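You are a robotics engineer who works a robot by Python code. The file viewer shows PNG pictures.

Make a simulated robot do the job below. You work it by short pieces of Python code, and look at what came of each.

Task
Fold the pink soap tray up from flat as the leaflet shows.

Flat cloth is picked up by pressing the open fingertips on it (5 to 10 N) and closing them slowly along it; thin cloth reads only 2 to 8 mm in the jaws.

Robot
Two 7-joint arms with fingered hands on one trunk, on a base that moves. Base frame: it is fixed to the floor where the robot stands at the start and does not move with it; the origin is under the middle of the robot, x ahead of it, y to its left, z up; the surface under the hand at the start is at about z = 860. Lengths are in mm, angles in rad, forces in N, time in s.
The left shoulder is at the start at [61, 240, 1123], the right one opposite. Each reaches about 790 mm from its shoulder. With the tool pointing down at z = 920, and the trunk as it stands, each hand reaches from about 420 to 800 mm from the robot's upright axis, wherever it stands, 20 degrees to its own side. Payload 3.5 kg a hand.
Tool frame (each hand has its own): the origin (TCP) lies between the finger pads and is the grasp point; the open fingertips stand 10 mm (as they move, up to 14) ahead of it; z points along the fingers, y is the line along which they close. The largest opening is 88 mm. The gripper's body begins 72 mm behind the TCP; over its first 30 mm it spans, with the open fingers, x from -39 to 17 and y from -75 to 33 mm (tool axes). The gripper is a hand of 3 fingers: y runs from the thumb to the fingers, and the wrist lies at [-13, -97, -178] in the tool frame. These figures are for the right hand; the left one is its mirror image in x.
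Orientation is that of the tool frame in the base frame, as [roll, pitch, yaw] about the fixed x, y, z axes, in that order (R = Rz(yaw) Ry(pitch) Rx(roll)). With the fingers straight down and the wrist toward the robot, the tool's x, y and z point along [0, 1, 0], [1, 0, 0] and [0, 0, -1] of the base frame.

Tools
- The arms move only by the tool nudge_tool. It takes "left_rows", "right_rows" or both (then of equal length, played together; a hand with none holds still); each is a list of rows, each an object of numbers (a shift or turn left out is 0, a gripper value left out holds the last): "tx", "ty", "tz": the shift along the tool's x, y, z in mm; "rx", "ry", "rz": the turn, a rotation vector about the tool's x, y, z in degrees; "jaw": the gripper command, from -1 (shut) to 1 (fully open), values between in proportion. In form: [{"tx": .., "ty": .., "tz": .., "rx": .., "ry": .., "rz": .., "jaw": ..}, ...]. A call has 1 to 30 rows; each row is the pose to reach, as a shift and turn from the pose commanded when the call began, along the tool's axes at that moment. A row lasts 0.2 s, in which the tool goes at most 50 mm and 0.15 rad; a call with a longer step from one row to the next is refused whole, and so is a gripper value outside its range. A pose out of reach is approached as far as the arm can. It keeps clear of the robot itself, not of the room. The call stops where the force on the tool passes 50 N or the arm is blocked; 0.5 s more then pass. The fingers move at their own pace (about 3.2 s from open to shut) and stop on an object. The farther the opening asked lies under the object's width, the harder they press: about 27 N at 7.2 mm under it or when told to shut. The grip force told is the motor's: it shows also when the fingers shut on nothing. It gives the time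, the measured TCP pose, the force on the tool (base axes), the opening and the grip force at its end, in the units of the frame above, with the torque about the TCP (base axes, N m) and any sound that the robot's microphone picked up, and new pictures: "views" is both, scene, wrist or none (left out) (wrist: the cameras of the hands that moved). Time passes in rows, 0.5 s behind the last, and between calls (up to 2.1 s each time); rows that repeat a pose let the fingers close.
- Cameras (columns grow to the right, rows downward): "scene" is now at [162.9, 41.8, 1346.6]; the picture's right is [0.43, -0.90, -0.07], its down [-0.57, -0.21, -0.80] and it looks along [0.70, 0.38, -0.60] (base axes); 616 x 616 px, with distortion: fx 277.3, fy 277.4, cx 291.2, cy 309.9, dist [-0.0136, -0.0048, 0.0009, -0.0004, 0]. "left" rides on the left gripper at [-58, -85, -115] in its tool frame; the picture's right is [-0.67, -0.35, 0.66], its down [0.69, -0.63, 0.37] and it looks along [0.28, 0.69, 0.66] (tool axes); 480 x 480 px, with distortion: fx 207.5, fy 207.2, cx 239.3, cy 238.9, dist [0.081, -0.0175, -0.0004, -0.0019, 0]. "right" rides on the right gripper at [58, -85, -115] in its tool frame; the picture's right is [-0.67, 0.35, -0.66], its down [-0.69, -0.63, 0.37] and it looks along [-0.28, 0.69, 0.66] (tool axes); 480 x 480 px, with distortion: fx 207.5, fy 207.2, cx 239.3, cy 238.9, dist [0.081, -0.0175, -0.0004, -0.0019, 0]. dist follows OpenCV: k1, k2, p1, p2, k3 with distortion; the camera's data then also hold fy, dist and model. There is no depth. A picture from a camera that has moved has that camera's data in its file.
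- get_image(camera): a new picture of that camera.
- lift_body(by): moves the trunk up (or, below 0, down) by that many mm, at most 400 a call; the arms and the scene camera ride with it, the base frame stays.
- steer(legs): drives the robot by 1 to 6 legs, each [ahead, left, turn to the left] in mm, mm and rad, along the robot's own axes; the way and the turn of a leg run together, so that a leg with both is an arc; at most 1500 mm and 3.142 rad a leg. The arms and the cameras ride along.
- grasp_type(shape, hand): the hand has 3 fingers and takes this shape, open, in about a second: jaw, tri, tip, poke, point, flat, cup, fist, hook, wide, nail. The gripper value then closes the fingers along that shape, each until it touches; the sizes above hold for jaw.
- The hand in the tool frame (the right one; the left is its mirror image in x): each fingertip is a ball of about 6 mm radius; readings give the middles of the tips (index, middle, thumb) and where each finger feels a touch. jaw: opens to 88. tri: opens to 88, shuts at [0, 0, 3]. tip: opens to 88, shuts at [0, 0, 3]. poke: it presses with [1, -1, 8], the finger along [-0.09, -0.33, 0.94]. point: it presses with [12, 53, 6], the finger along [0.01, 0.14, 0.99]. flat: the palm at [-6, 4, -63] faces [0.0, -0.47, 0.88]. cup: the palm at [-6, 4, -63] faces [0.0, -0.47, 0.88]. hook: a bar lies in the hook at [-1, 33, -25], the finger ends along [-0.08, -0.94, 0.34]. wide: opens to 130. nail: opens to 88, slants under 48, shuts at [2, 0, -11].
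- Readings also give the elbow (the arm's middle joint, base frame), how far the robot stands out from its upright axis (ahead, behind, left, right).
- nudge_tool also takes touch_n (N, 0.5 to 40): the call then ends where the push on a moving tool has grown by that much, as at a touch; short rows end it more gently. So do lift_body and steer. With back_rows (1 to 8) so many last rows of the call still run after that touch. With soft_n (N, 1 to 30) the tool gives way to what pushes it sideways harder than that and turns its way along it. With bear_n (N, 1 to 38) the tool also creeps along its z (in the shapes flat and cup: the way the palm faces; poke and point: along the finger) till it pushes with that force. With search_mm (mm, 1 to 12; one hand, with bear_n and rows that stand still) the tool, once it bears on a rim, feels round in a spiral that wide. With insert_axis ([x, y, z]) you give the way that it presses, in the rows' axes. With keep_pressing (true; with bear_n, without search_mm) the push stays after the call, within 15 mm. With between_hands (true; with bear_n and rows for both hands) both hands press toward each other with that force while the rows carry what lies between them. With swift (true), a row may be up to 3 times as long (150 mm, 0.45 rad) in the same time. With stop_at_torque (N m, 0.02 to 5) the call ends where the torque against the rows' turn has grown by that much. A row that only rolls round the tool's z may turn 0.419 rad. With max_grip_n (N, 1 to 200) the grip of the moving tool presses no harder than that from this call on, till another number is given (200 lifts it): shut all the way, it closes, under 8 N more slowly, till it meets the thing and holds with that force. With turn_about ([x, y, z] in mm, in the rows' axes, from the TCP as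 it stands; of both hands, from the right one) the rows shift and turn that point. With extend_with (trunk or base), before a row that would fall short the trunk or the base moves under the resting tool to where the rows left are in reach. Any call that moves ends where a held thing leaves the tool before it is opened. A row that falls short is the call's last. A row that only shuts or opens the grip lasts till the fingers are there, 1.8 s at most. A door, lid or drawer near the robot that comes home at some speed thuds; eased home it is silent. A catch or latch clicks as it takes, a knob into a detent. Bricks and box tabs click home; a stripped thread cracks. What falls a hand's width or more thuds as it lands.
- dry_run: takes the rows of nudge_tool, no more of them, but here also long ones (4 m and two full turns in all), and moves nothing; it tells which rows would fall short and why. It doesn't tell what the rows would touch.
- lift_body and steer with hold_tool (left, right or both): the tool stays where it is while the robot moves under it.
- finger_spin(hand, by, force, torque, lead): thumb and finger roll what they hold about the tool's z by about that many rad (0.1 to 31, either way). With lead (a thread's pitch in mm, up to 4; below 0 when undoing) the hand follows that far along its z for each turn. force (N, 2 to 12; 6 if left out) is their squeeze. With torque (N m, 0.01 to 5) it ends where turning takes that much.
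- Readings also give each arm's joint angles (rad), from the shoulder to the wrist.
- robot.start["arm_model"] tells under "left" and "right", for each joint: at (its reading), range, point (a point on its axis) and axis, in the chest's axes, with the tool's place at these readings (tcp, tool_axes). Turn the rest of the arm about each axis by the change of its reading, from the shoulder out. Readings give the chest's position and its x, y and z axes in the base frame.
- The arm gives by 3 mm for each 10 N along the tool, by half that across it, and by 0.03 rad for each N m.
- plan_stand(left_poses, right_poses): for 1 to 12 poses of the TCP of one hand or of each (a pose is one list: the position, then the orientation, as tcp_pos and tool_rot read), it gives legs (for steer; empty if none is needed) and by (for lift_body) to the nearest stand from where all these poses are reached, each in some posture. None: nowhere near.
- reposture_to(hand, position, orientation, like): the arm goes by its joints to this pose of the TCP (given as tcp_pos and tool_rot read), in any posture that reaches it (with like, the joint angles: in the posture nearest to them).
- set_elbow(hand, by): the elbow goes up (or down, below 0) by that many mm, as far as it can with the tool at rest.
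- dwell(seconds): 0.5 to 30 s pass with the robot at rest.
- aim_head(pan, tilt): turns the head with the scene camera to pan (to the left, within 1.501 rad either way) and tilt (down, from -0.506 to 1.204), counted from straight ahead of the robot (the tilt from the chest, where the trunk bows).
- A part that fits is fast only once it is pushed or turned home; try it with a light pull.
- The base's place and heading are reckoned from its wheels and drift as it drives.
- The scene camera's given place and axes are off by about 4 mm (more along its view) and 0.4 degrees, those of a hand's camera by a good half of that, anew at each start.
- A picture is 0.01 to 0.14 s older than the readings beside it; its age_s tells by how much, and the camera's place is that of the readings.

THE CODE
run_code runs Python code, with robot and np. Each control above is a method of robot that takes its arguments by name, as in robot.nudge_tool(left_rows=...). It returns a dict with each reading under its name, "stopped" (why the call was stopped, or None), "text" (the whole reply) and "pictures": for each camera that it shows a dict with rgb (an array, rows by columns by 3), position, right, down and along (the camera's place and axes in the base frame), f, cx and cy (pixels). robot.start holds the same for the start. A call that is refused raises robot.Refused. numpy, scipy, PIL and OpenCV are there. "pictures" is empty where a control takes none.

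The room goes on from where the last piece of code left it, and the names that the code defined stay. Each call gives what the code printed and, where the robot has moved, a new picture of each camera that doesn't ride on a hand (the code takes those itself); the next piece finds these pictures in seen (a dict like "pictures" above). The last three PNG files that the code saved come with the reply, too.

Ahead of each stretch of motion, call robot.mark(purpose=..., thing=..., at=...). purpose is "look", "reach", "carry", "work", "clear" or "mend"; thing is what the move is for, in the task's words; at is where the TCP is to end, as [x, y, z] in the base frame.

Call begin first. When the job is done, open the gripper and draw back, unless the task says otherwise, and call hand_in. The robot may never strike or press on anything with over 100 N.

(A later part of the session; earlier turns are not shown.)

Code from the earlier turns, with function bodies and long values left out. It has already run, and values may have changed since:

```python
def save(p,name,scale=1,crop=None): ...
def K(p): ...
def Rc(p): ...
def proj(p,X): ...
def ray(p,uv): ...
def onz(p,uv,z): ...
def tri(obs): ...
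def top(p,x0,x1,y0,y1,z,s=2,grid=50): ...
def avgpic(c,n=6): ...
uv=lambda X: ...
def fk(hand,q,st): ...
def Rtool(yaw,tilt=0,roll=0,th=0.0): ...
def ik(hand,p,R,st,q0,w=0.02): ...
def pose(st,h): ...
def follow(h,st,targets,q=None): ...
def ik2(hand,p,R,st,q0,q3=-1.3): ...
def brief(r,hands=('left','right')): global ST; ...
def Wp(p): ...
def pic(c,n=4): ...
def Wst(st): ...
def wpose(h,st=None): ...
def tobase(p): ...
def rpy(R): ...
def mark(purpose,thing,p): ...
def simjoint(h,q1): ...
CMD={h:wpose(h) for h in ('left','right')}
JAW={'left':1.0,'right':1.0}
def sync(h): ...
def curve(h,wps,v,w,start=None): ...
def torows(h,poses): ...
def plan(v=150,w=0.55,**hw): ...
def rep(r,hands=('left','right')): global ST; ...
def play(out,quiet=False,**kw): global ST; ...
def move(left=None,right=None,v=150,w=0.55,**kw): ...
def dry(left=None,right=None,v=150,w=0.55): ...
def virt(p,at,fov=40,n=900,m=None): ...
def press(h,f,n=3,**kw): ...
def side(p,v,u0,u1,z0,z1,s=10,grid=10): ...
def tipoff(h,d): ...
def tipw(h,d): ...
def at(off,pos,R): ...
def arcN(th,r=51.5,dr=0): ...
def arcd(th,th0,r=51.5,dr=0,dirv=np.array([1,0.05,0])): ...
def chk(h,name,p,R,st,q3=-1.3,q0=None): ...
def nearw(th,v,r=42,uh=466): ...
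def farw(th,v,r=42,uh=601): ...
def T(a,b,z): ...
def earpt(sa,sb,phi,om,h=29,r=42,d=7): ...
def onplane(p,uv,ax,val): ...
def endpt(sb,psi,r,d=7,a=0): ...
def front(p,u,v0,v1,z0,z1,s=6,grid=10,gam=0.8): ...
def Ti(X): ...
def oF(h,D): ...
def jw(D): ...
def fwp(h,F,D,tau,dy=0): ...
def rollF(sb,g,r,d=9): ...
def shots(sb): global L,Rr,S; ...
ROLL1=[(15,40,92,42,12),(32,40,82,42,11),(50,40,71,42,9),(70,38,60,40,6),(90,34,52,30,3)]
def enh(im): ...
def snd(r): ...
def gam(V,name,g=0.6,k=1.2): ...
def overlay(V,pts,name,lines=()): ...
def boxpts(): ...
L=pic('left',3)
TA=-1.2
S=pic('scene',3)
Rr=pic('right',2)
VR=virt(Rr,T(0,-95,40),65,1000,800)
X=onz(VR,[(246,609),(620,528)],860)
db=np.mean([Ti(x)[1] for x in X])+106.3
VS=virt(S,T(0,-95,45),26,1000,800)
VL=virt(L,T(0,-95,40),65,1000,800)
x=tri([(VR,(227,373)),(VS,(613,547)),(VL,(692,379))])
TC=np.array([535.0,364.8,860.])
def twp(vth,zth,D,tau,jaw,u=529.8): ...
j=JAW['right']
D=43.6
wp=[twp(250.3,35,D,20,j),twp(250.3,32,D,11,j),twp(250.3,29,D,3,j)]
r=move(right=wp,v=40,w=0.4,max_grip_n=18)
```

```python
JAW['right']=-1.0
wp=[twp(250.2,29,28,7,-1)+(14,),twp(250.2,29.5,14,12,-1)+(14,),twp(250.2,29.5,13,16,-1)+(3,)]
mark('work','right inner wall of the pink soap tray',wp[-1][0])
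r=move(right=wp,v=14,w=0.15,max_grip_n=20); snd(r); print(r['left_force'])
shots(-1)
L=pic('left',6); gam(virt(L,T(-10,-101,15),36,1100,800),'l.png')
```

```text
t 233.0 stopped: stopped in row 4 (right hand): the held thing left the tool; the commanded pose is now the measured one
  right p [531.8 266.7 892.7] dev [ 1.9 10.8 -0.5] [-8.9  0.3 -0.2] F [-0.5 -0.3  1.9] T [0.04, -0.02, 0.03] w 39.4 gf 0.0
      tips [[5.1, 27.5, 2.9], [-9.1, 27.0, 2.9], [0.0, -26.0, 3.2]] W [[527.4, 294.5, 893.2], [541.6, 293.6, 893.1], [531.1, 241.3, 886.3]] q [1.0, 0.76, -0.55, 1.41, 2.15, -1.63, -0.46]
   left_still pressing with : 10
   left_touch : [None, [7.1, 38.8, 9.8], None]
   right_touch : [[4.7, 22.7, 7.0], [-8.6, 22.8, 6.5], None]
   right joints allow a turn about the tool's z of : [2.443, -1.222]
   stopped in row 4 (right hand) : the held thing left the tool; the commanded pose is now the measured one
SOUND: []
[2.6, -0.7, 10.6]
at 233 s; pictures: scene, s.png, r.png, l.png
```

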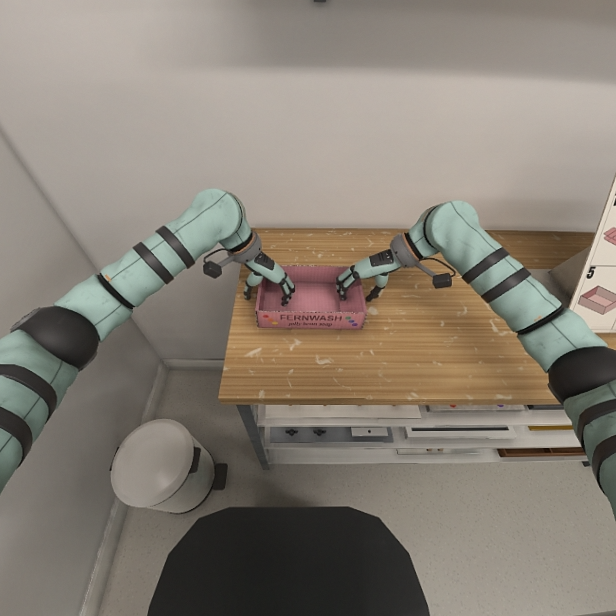

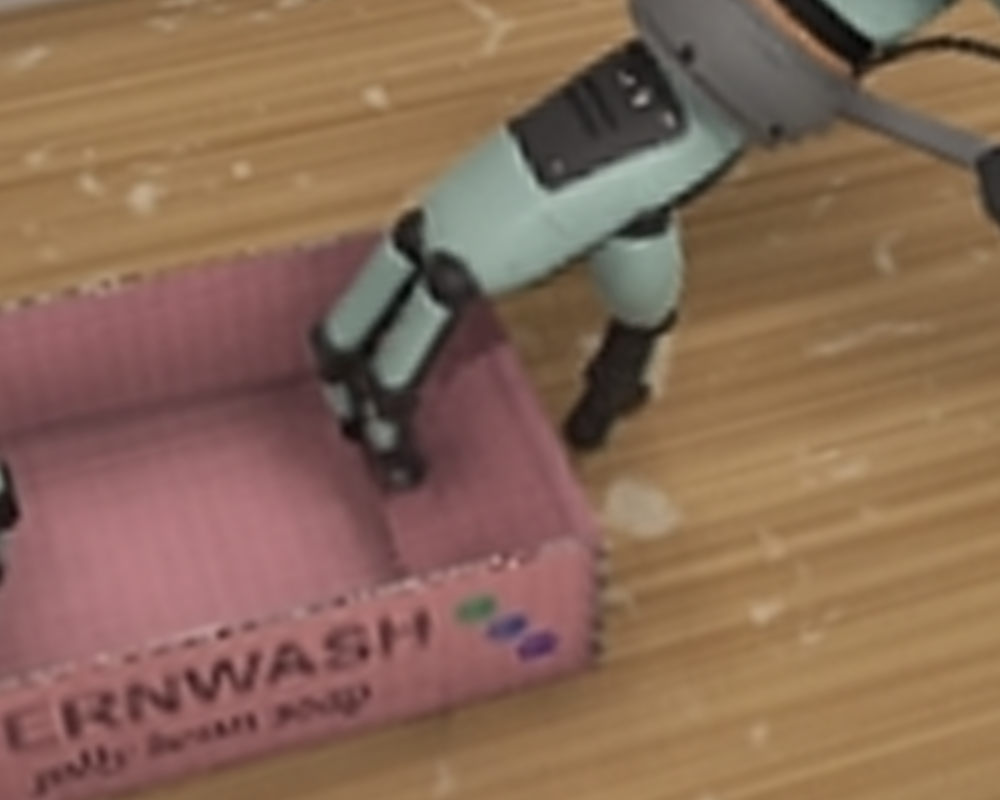

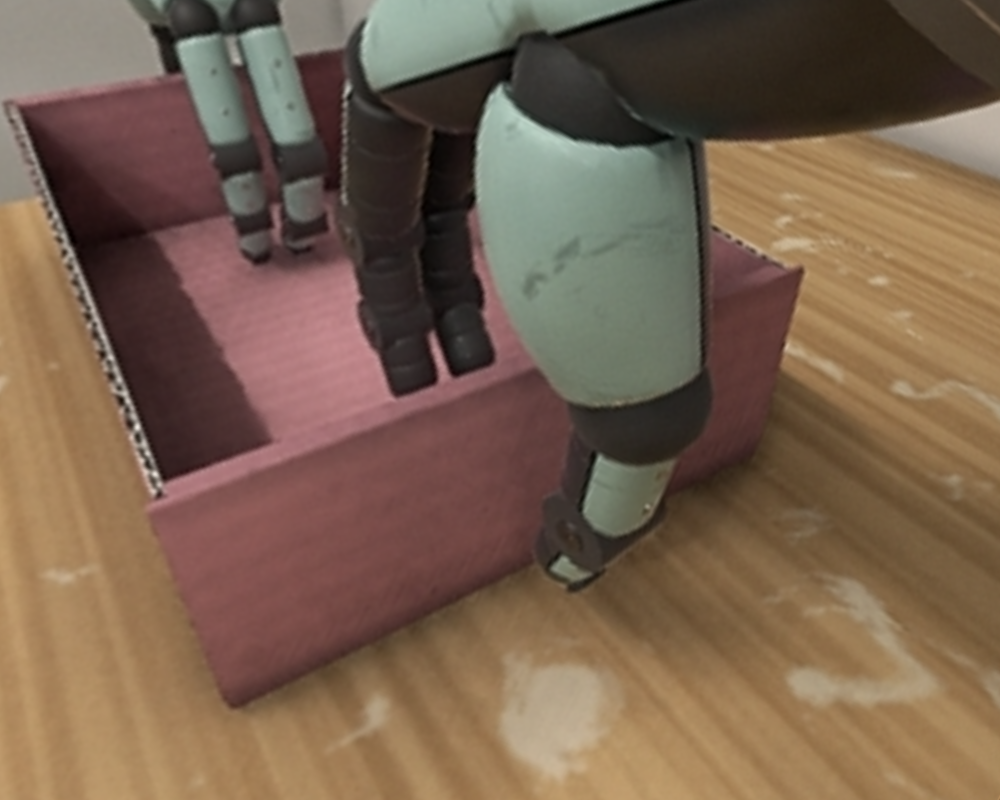

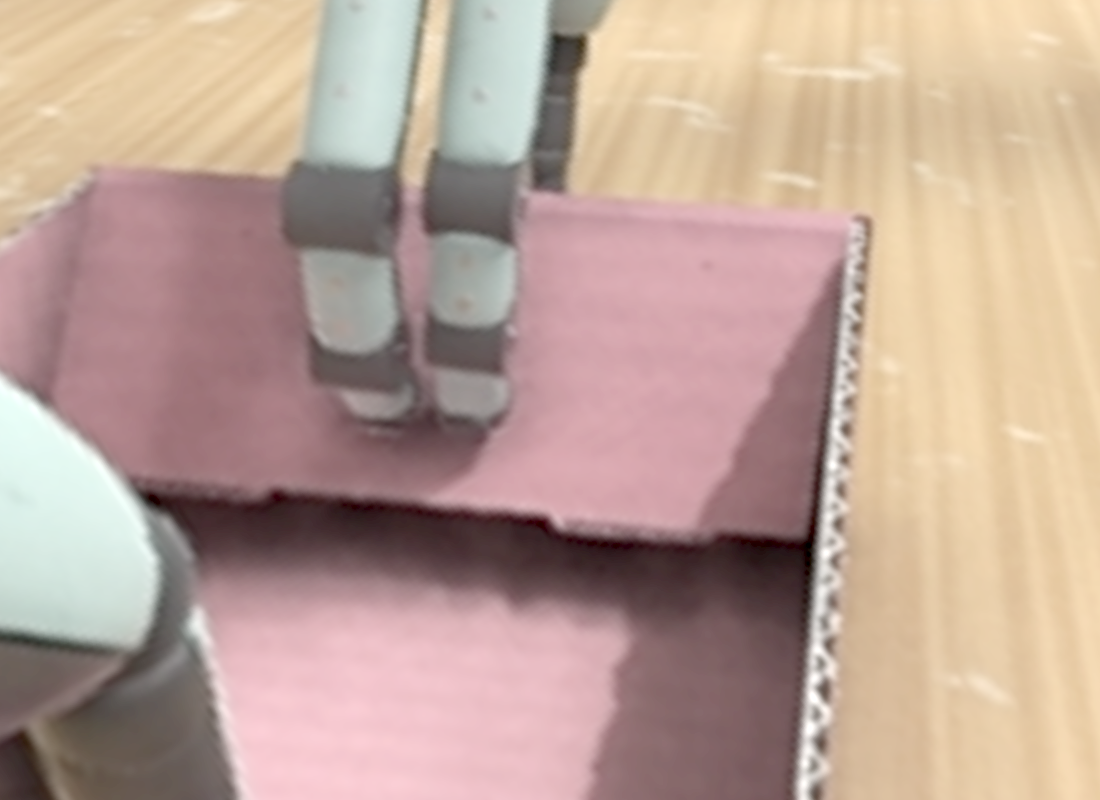

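```python
JAW['right']=jw(52); sync('right')
wp=[twp(250.0,27,34,7,jw(34),u=531),twp(252.5,29,16,11,jw(14),u=531),twp(252.7,29.3,14,13,-1,u=531),twp(252.7,29.5,14,16,-1,u=531)]
out=plan(14,0.15,right=wp); rows=torows('right',out['right']); print([x.get('jaw') for x in rows])
mark('work','right inner wall of the pink soap tray',wp[-1][0])
r=play(out,max_grip_n=20); snd(r); print(r['left_force'])
shots(-1)
L=pic('left',6); gam(virt(L,T(-10,-101,15),36,1100,800),'l.png')
```

```text
[-0.21363375335594248, -0.336358415802794, -0.4590830782496456, -0.5886061901980295, -0.7330363279759063, -0.8644092706179386, -0.9525001419501046, -0.9976183235090066, -1.0, -1.0]
t 236.1 stopped: None
  right p [530.5 258.2 893. ] dev [-0.6 -0.7 -0.4] [ 0.   0.1 -0. ] F [-0.6  1.2  0.4] T [-0.0, -0.06, -0.04] w 18.4 gf 12.9
      tips [[4.6, 15.1, 2.8], [-9.1, 16.4, 2.7], [1.2, -5.9, 0.4]] W [[526.2, 273.6, 894.5], [540.0, 274.5, 894.9], [529.2, 252.7, 891.0]] q [0.93, 0.75, -0.45, 1.38, 2.24, -1.6, -0.59]
   left_still pressing with : 10
   left_touch : [[-7.9, 41.1, 9.2], [8.2, 38.4, 10.5], None]
   right_touch : [[5.3, 10.6, 2.4], [-8.8, 12.0, 3.1], [1.5, -1.7, 0.8]]
   right joints allow a turn about the tool's z of : [2.618, -1.222]
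SOUND: []
[1.4, -0.7, 10.3]
at 236 s; pictures: scene, s.png, r.png, l.png
```

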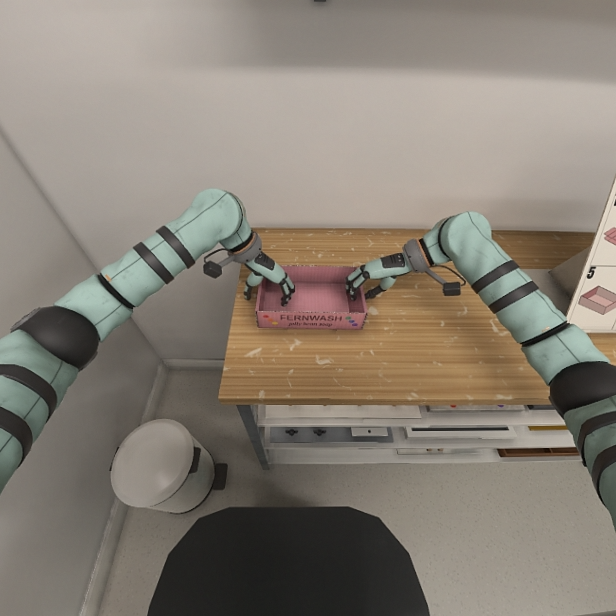

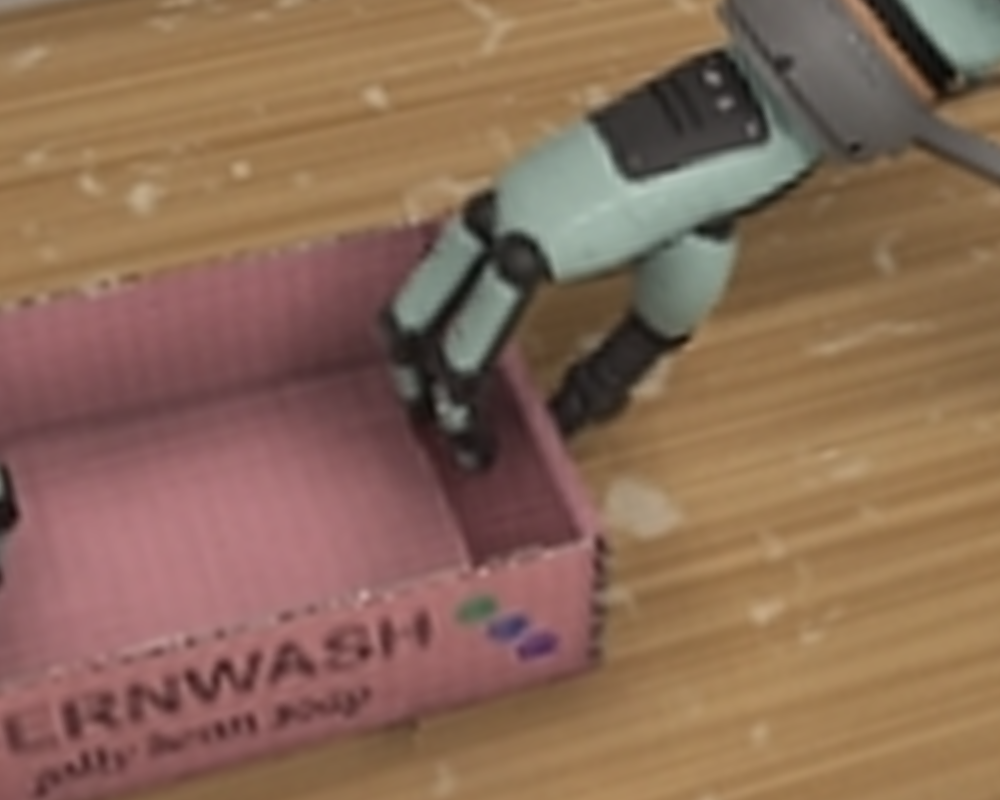

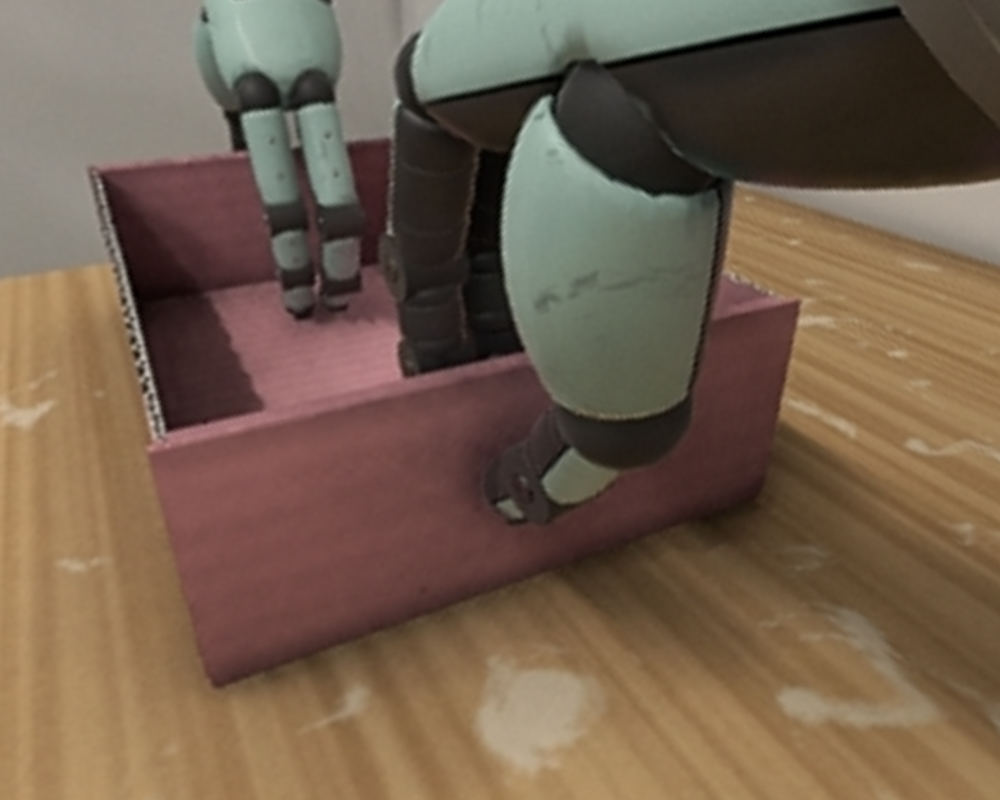

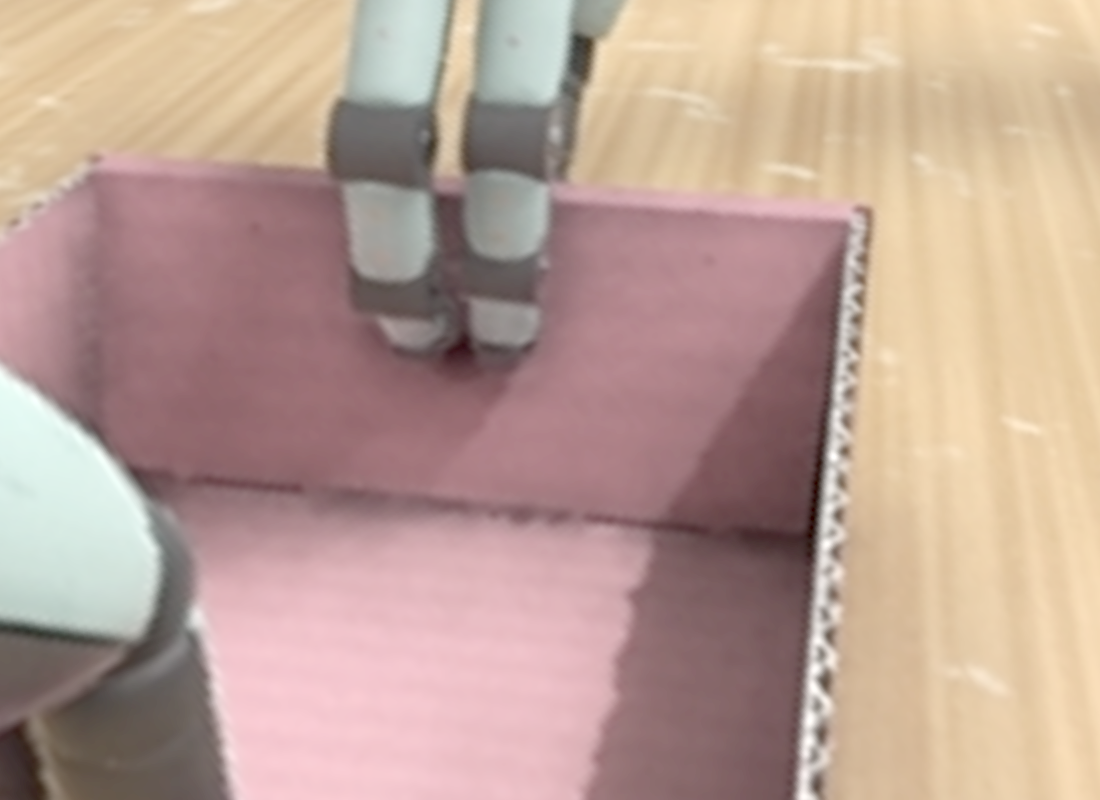

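```python
p0,R0=CMD['right']; piv=np.array([1.0,-3.0,1.0]); P=p0+R0@piv
R1=Rtool(TA+90,28); p1=at(piv,P+[0,1.0,0.5],R1)
mark('work','right inner wall of the pink soap tray',p1)
r=move(right=[(p1,R1,-1)],v=10,w=0.17,max_grip_n=20); snd(r); print(r['left_force'])
shots(-1)
L=pic('left',6); gam(virt(L,T(-10,-101,15),36,1100,800),'l.png')
```

```text
t 238.7 stopped: None
  right p [529.7 258.  894.9] dev [-1.4 -1.5  0.5] [-0.2  0.2  0.3] F [ 0.4 -0.5  0.7] T [-0.16, -0.04, -0.01] w 13.3 gf 19.5
      tips [[4.7, 14.2, 2.5], [-8.9, 15.6, 3.9], [1.2, -5.5, -0.2]] W [[525.3, 271.8, 899.3], [538.9, 273.4, 898.7], [528.4, 253.0, 892.5]] q [0.85, 0.71, -0.35, 1.31, 2.37, -1.6, -0.74]
   left_still pressing with : 10
   left_touch : [[-8.7, 41.1, 9.5], [8.3, 37.6, 10.6], None]
   right_touch : [[5.4, 10.9, 2.8], [-8.9, 10.1, 3.3], [0.7, -2.1, 2.6]]
   right joints allow a turn about the tool's z of : [2.793, -1.047]
SOUND: []
[-1.2, -0.9, 10.1]
at 239 s; pictures: scene, s.png, r.png, l.png
```

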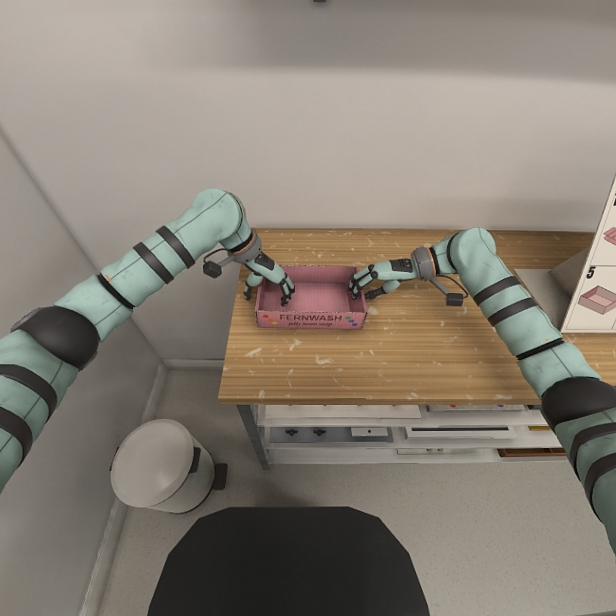

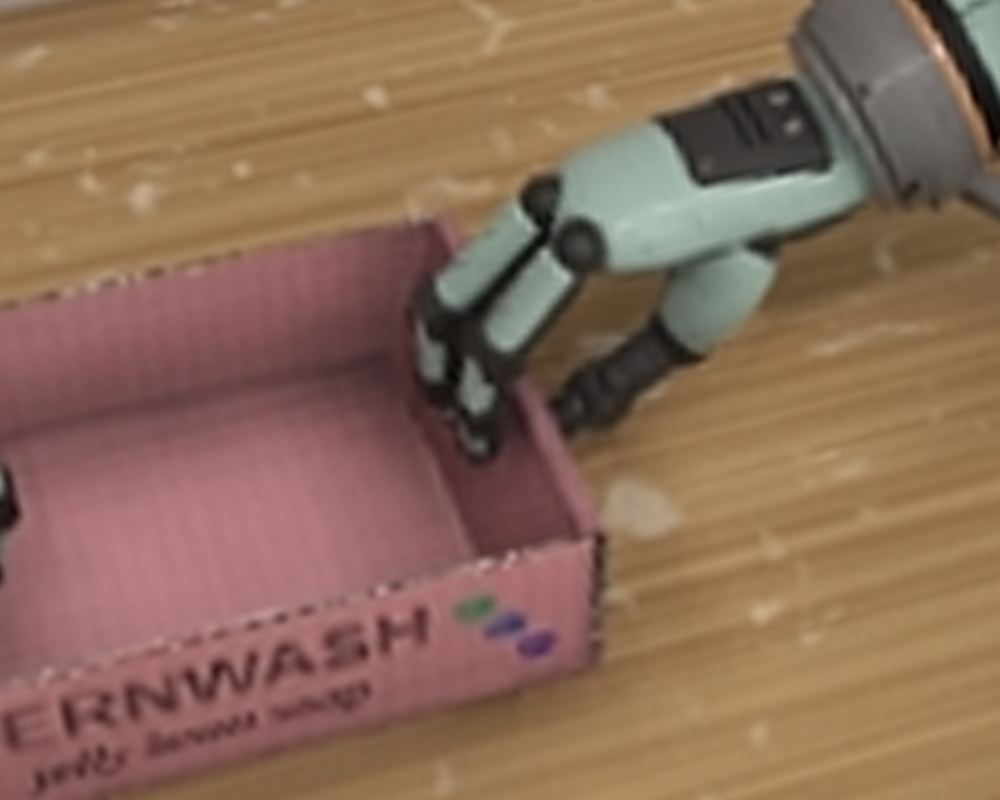

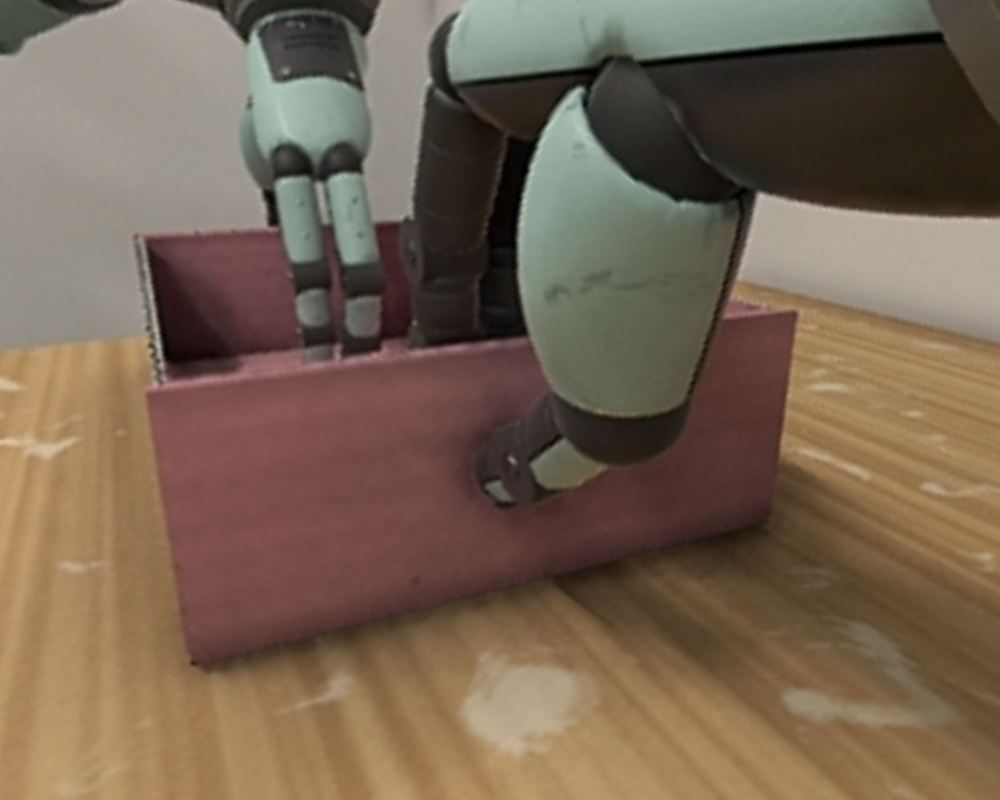

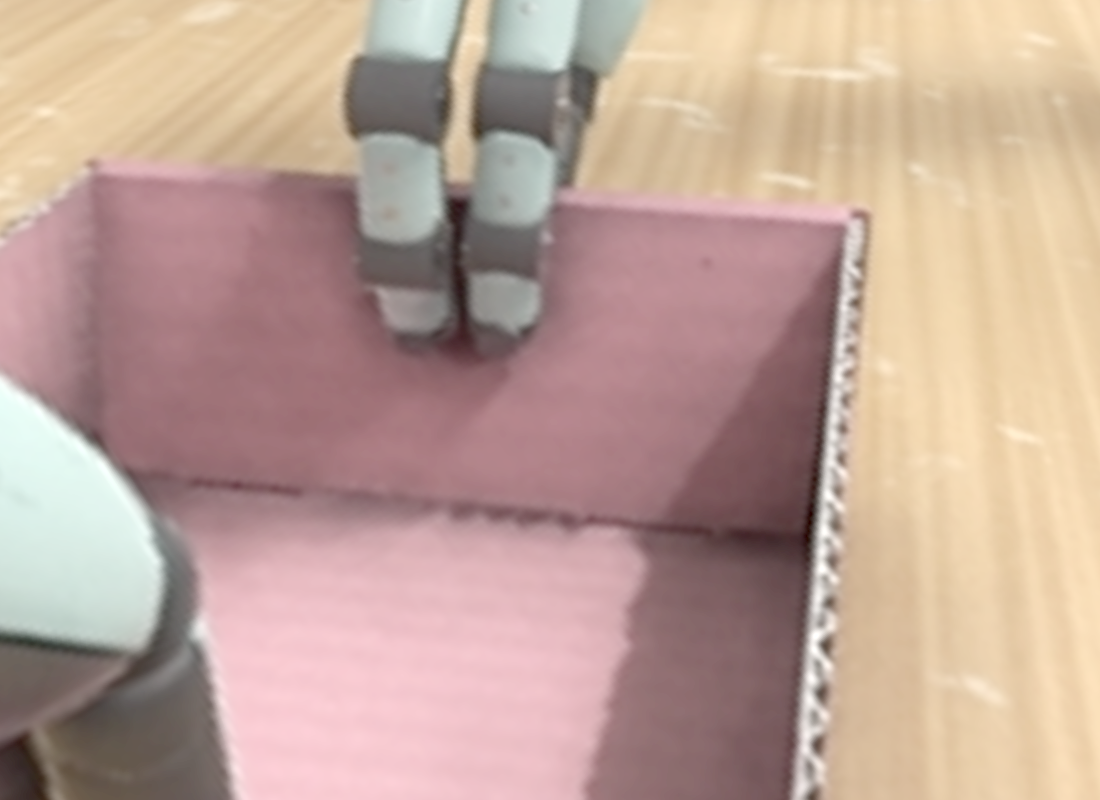

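```python
wp=[twp(251,30,30,22,jw(30),u=531),twp(250.5,22,37,13,jw(37),u=531.5),twp(250.5,13.5,37,7,jw(37),u=532),
    twp(252,13.5,24,8,jw(22),u=532),twp(252.7,13.5,17,10,-1,u=532),twp(252.7,14,15,15,-1,u=532)+(3,)]
mark('work','right inner wall of the pink soap tray',wp[-1][0])
r=move(right=wp,v=35,w=0.35,max_grip_n=27); snd(r); print(r['left_force'])
shots(-1)
L=pic('left',6); gam(virt(L,T(-10,-101,15),36,1100,800),'l.png')
```

```text
t 242.2 stopped: None
  right p [528.7 258.9 877. ] dev [-3.4 -0.5 -0.9] [-0.1  0.  -0.1] F [-0.6  0.1  0.8] T [-0.0, -0.02, 0.02] w 5.4 gf 27.1
      tips [[5.1, 8.0, 3.4], [-9.8, 7.7, 2.2], [0.5, -4.7, 1.4]] W [[523.8, 267.6, 875.8], [538.7, 266.7, 876.9], [528.1, 254.7, 874.4]] q [0.92, 0.74, -0.47, 1.37, 2.21, -1.59, -0.61]
   left_still pressing with : 10
   left_touch : [None, [8.0, 40.7, 10.3], None]
   right_touch : [[5.6, 5.0, 2.5], [-10.2, 4.1, 0.6], [0.3, -2.2, 1.0]]
   right joints allow a turn about the tool's z of : [2.618, -1.396]
SOUND: []
[-0.3, 0.4, 10.3]
at 242 s; pictures: scene, s.png, r.png, l.png
```

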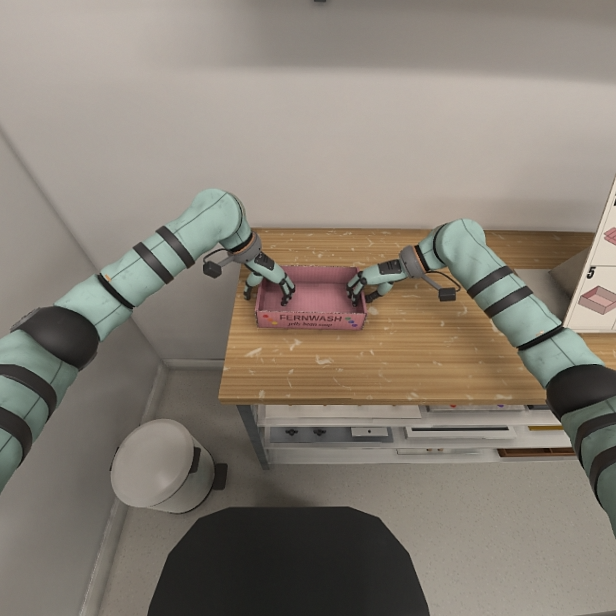

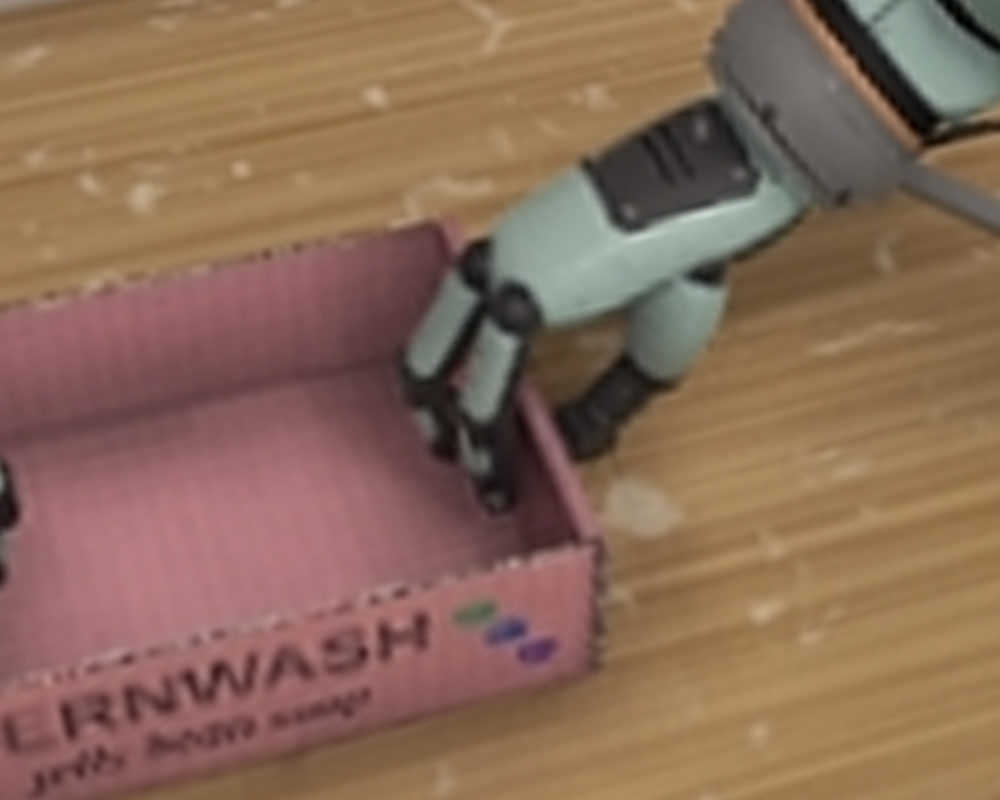

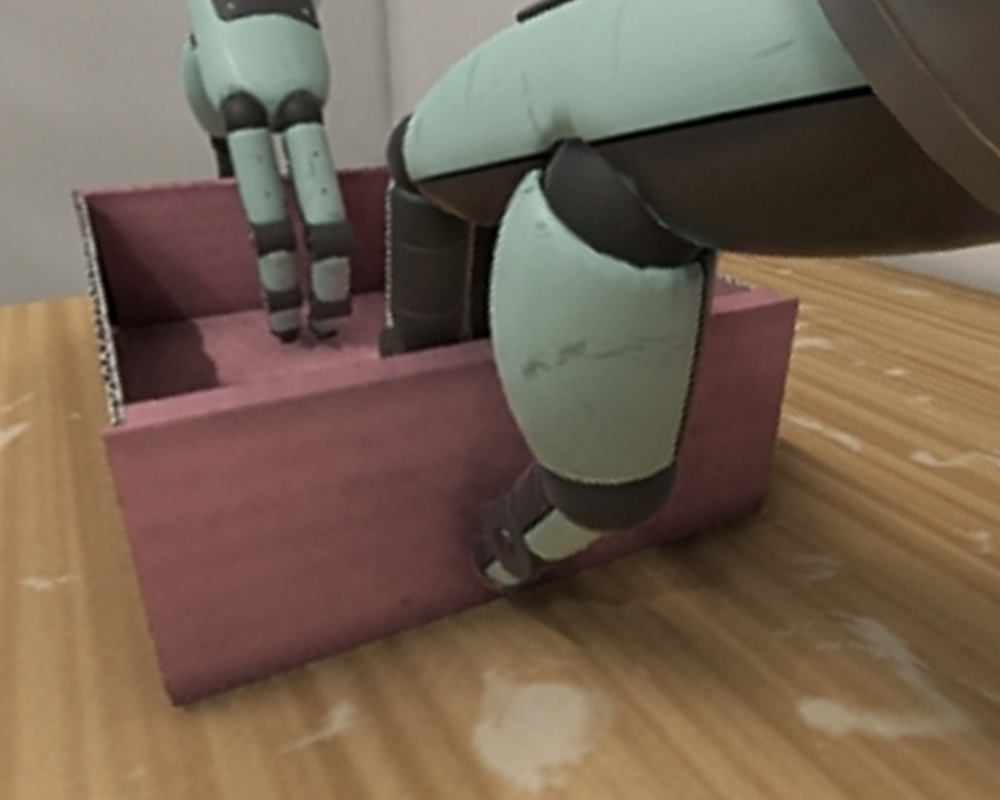

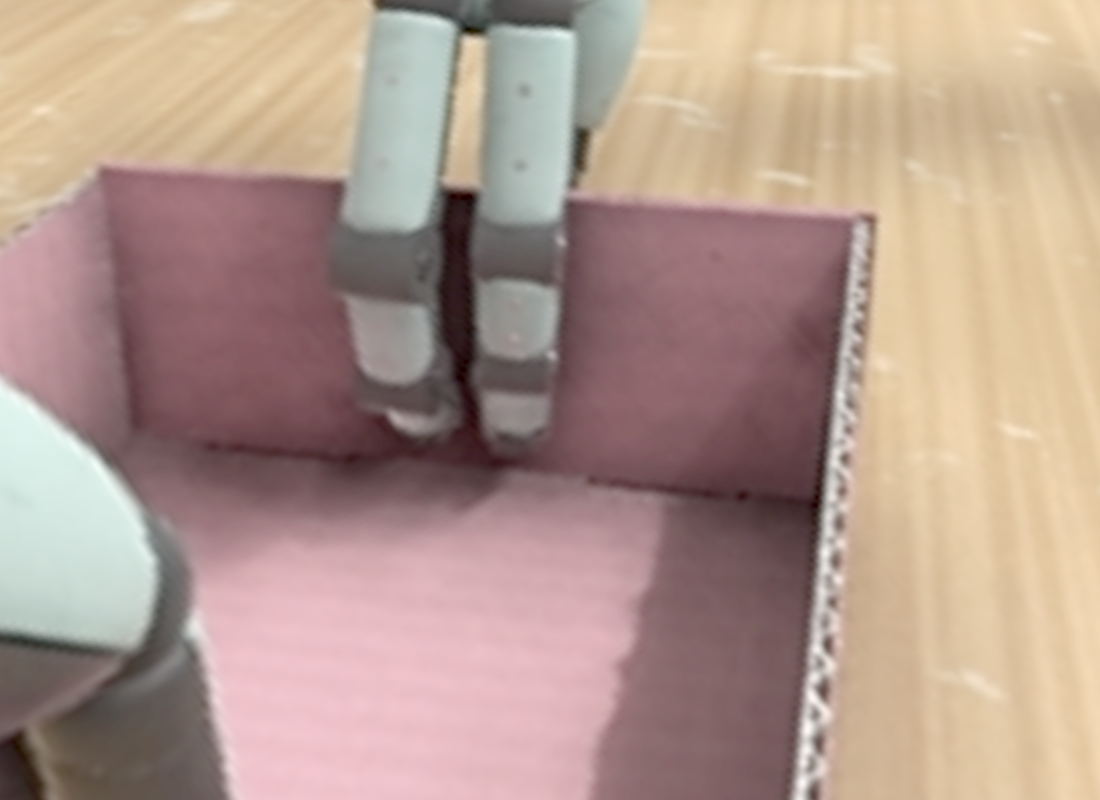

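```python
p0,R0=CMD['right']; piv=np.array([0,-2.2,1.0]); P=p0+R0@piv
R1=Rtool(TA+90,-4); p1=at(piv,P+[0,0,-2.0],R1)
mark('work','right inner wall of the pink soap tray',p1)
r=move(right=[(p1,R1,-1)],v=10,w=0.25,max_grip_n=20); snd(r); print(r['left_force'])
shots(-1)
L=pic('left',6); gam(virt(L,T(-10,-101,15),36,1100,800),'l.png')
```

```text
t 244.1 stopped: None
  right p [531.  260.5 877.1] dev [-1.1  0.7  1.9] [ 0.1  0.2 -0. ] F [-0.7  3.6  1.6] T [0.08, -0.02, 0.05] w 7.1 gf 20.1
      tips [[5.9, 7.6, 2.0], [-9.9, 7.6, 0.8], [0.0, -5.7, 0.8]] W [[525.3, 268.1, 874.6], [541.1, 267.9, 875.7], [530.9, 254.8, 876.7]] q [1.08, 0.77, -0.66, 1.41, 2.06, -1.68, -0.37]
   left_still pressing with : 10
   left_touch : [None, [6.9, 40.1, 10.0], None]
   right_touch : [[4.9, 3.4, 2.3], [-9.8, 3.6, 1.2], [-0.4, -3.6, 0.3]]
   right joints allow a turn about the tool's z of : [2.269, -1.222]
SOUND: []
[1.7, -2.6, 9.7]
at 244 s; pictures: scene, s.png, r.png, l.png
```

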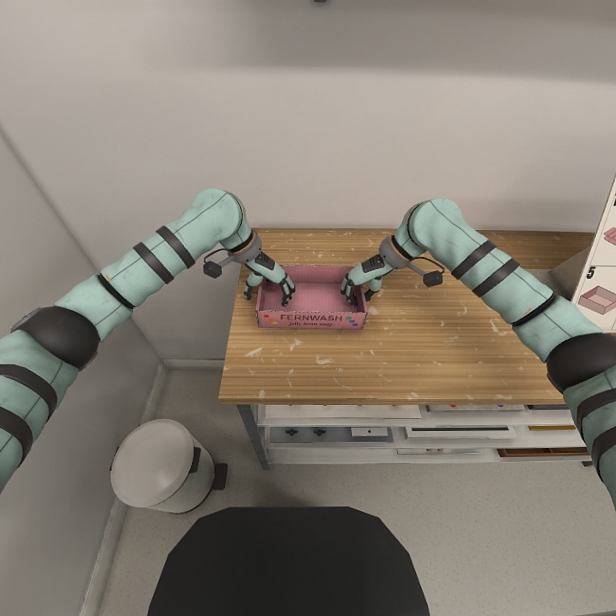

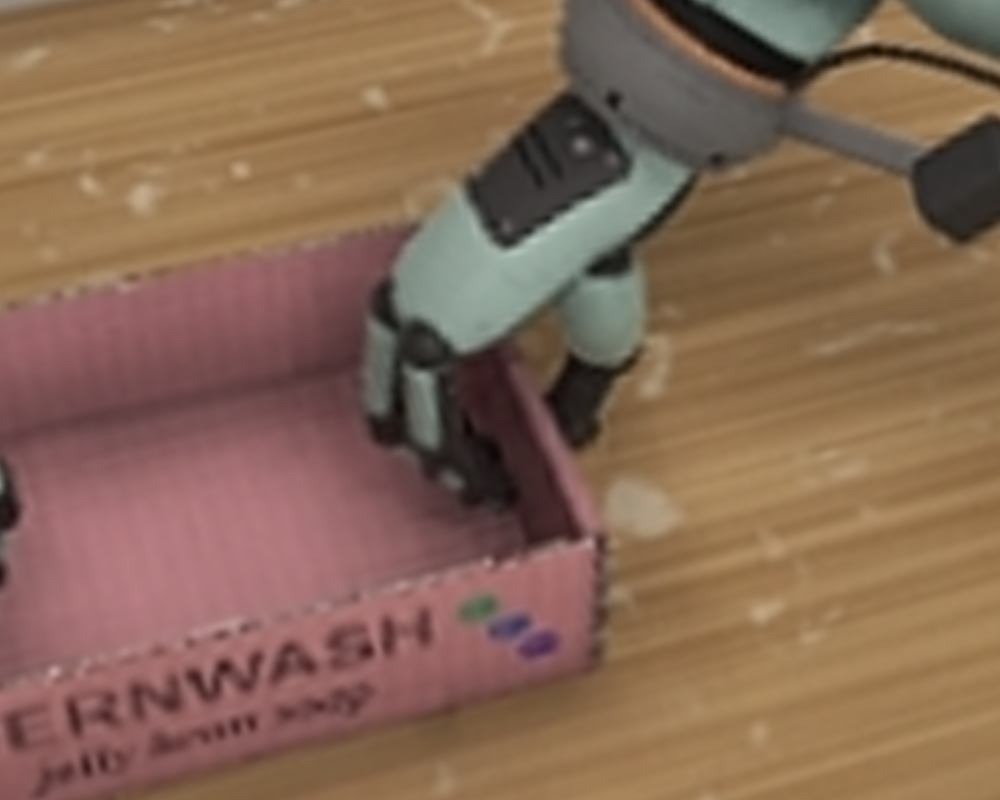

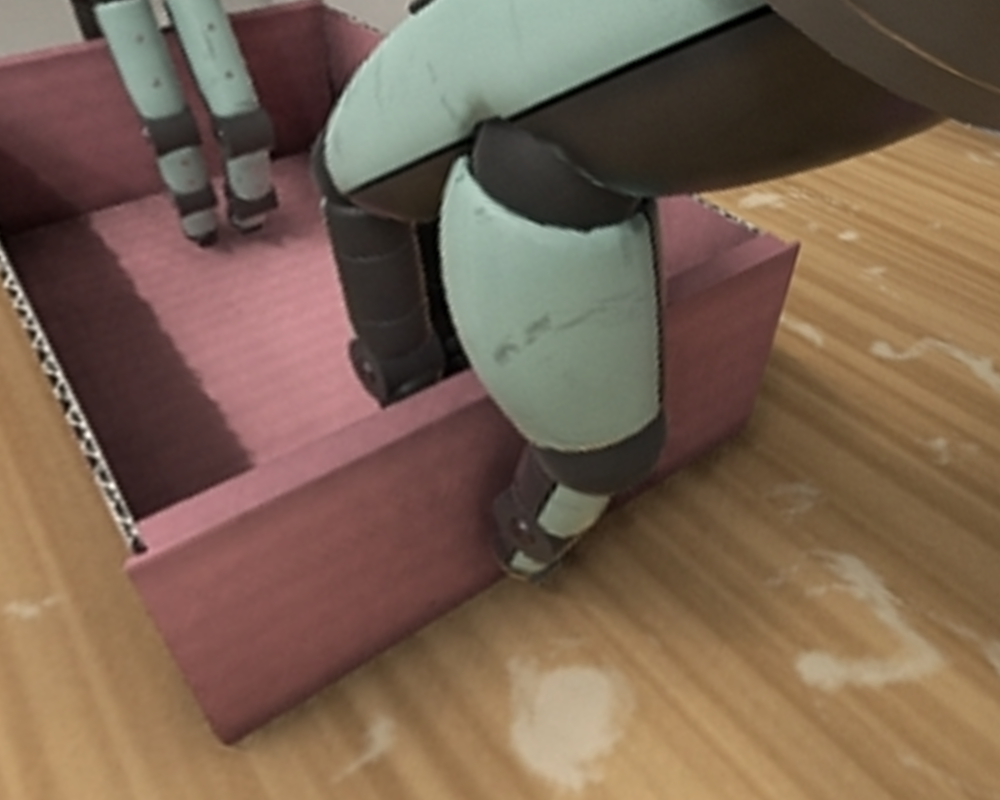

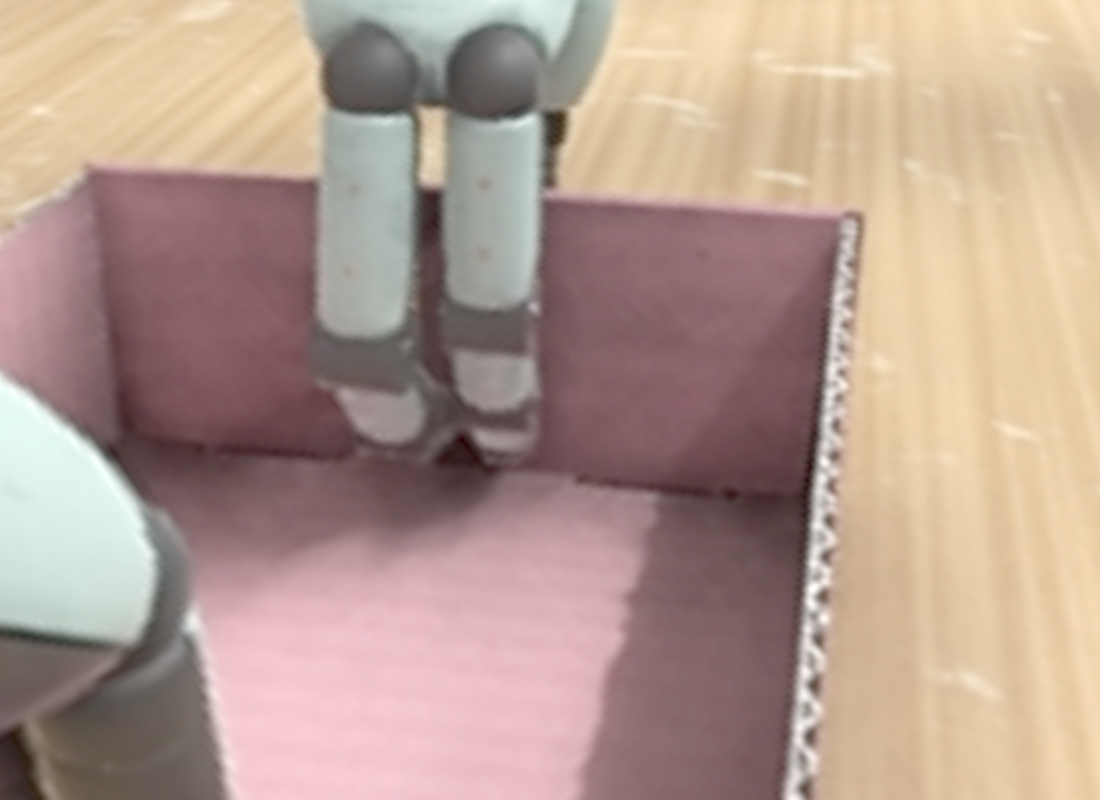

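```python
p0,R0=CMD['right']; piv=np.array([0,-3.0,1.0]); P=p0+R0@piv
R1=Rtool(TA+90,-11); p1=at(piv,P+[0,0.5,-2.0],R1)
mark('work','right inner wall of the pink soap tray',p1)
r=move(right=[(p1,R1,-1),(p1+[0,0,3],R1,jw(28))],v=10,w=0.2); snd(r); print(r['left_force'])
shots(-1)
L=pic('left',6); gam(virt(L,T(-10,-101,15),36,1100,800),'l.png')
```

```text
t 246.5 stopped: None
  right p [530.  259.4 875.1] dev [-2.2 -1.  -0.7] [ 0.  -0.2 -0. ] F [ 0.3  0.3 -0.8] T [-0.04, 0.04, 0.02] w 15.1 gf 0.1
      tips [[5.8, 10.6, 2.1], [-8.9, 9.6, 1.6], [0.4, -10.4, 1.9]] W [[524.4, 269.6, 871.0], [539.1, 268.4, 871.7], [529.3, 248.9, 875.2]] q [1.14, 0.76, -0.74, 1.42, 2.01, -1.73, -0.27]
   left_still pressing with : 10
   left_touch : [None, [7.7, 38.3, 10.0], None]
   right_touch : [None, [-9.1, 5.0, 2.0], None]
   right joints allow a turn about the tool's z of : [2.269, -1.222]
SOUND: []
[1.3, -2.8, 9.8]
at 247 s; pictures: scene, s.png, r.png, l.png
```

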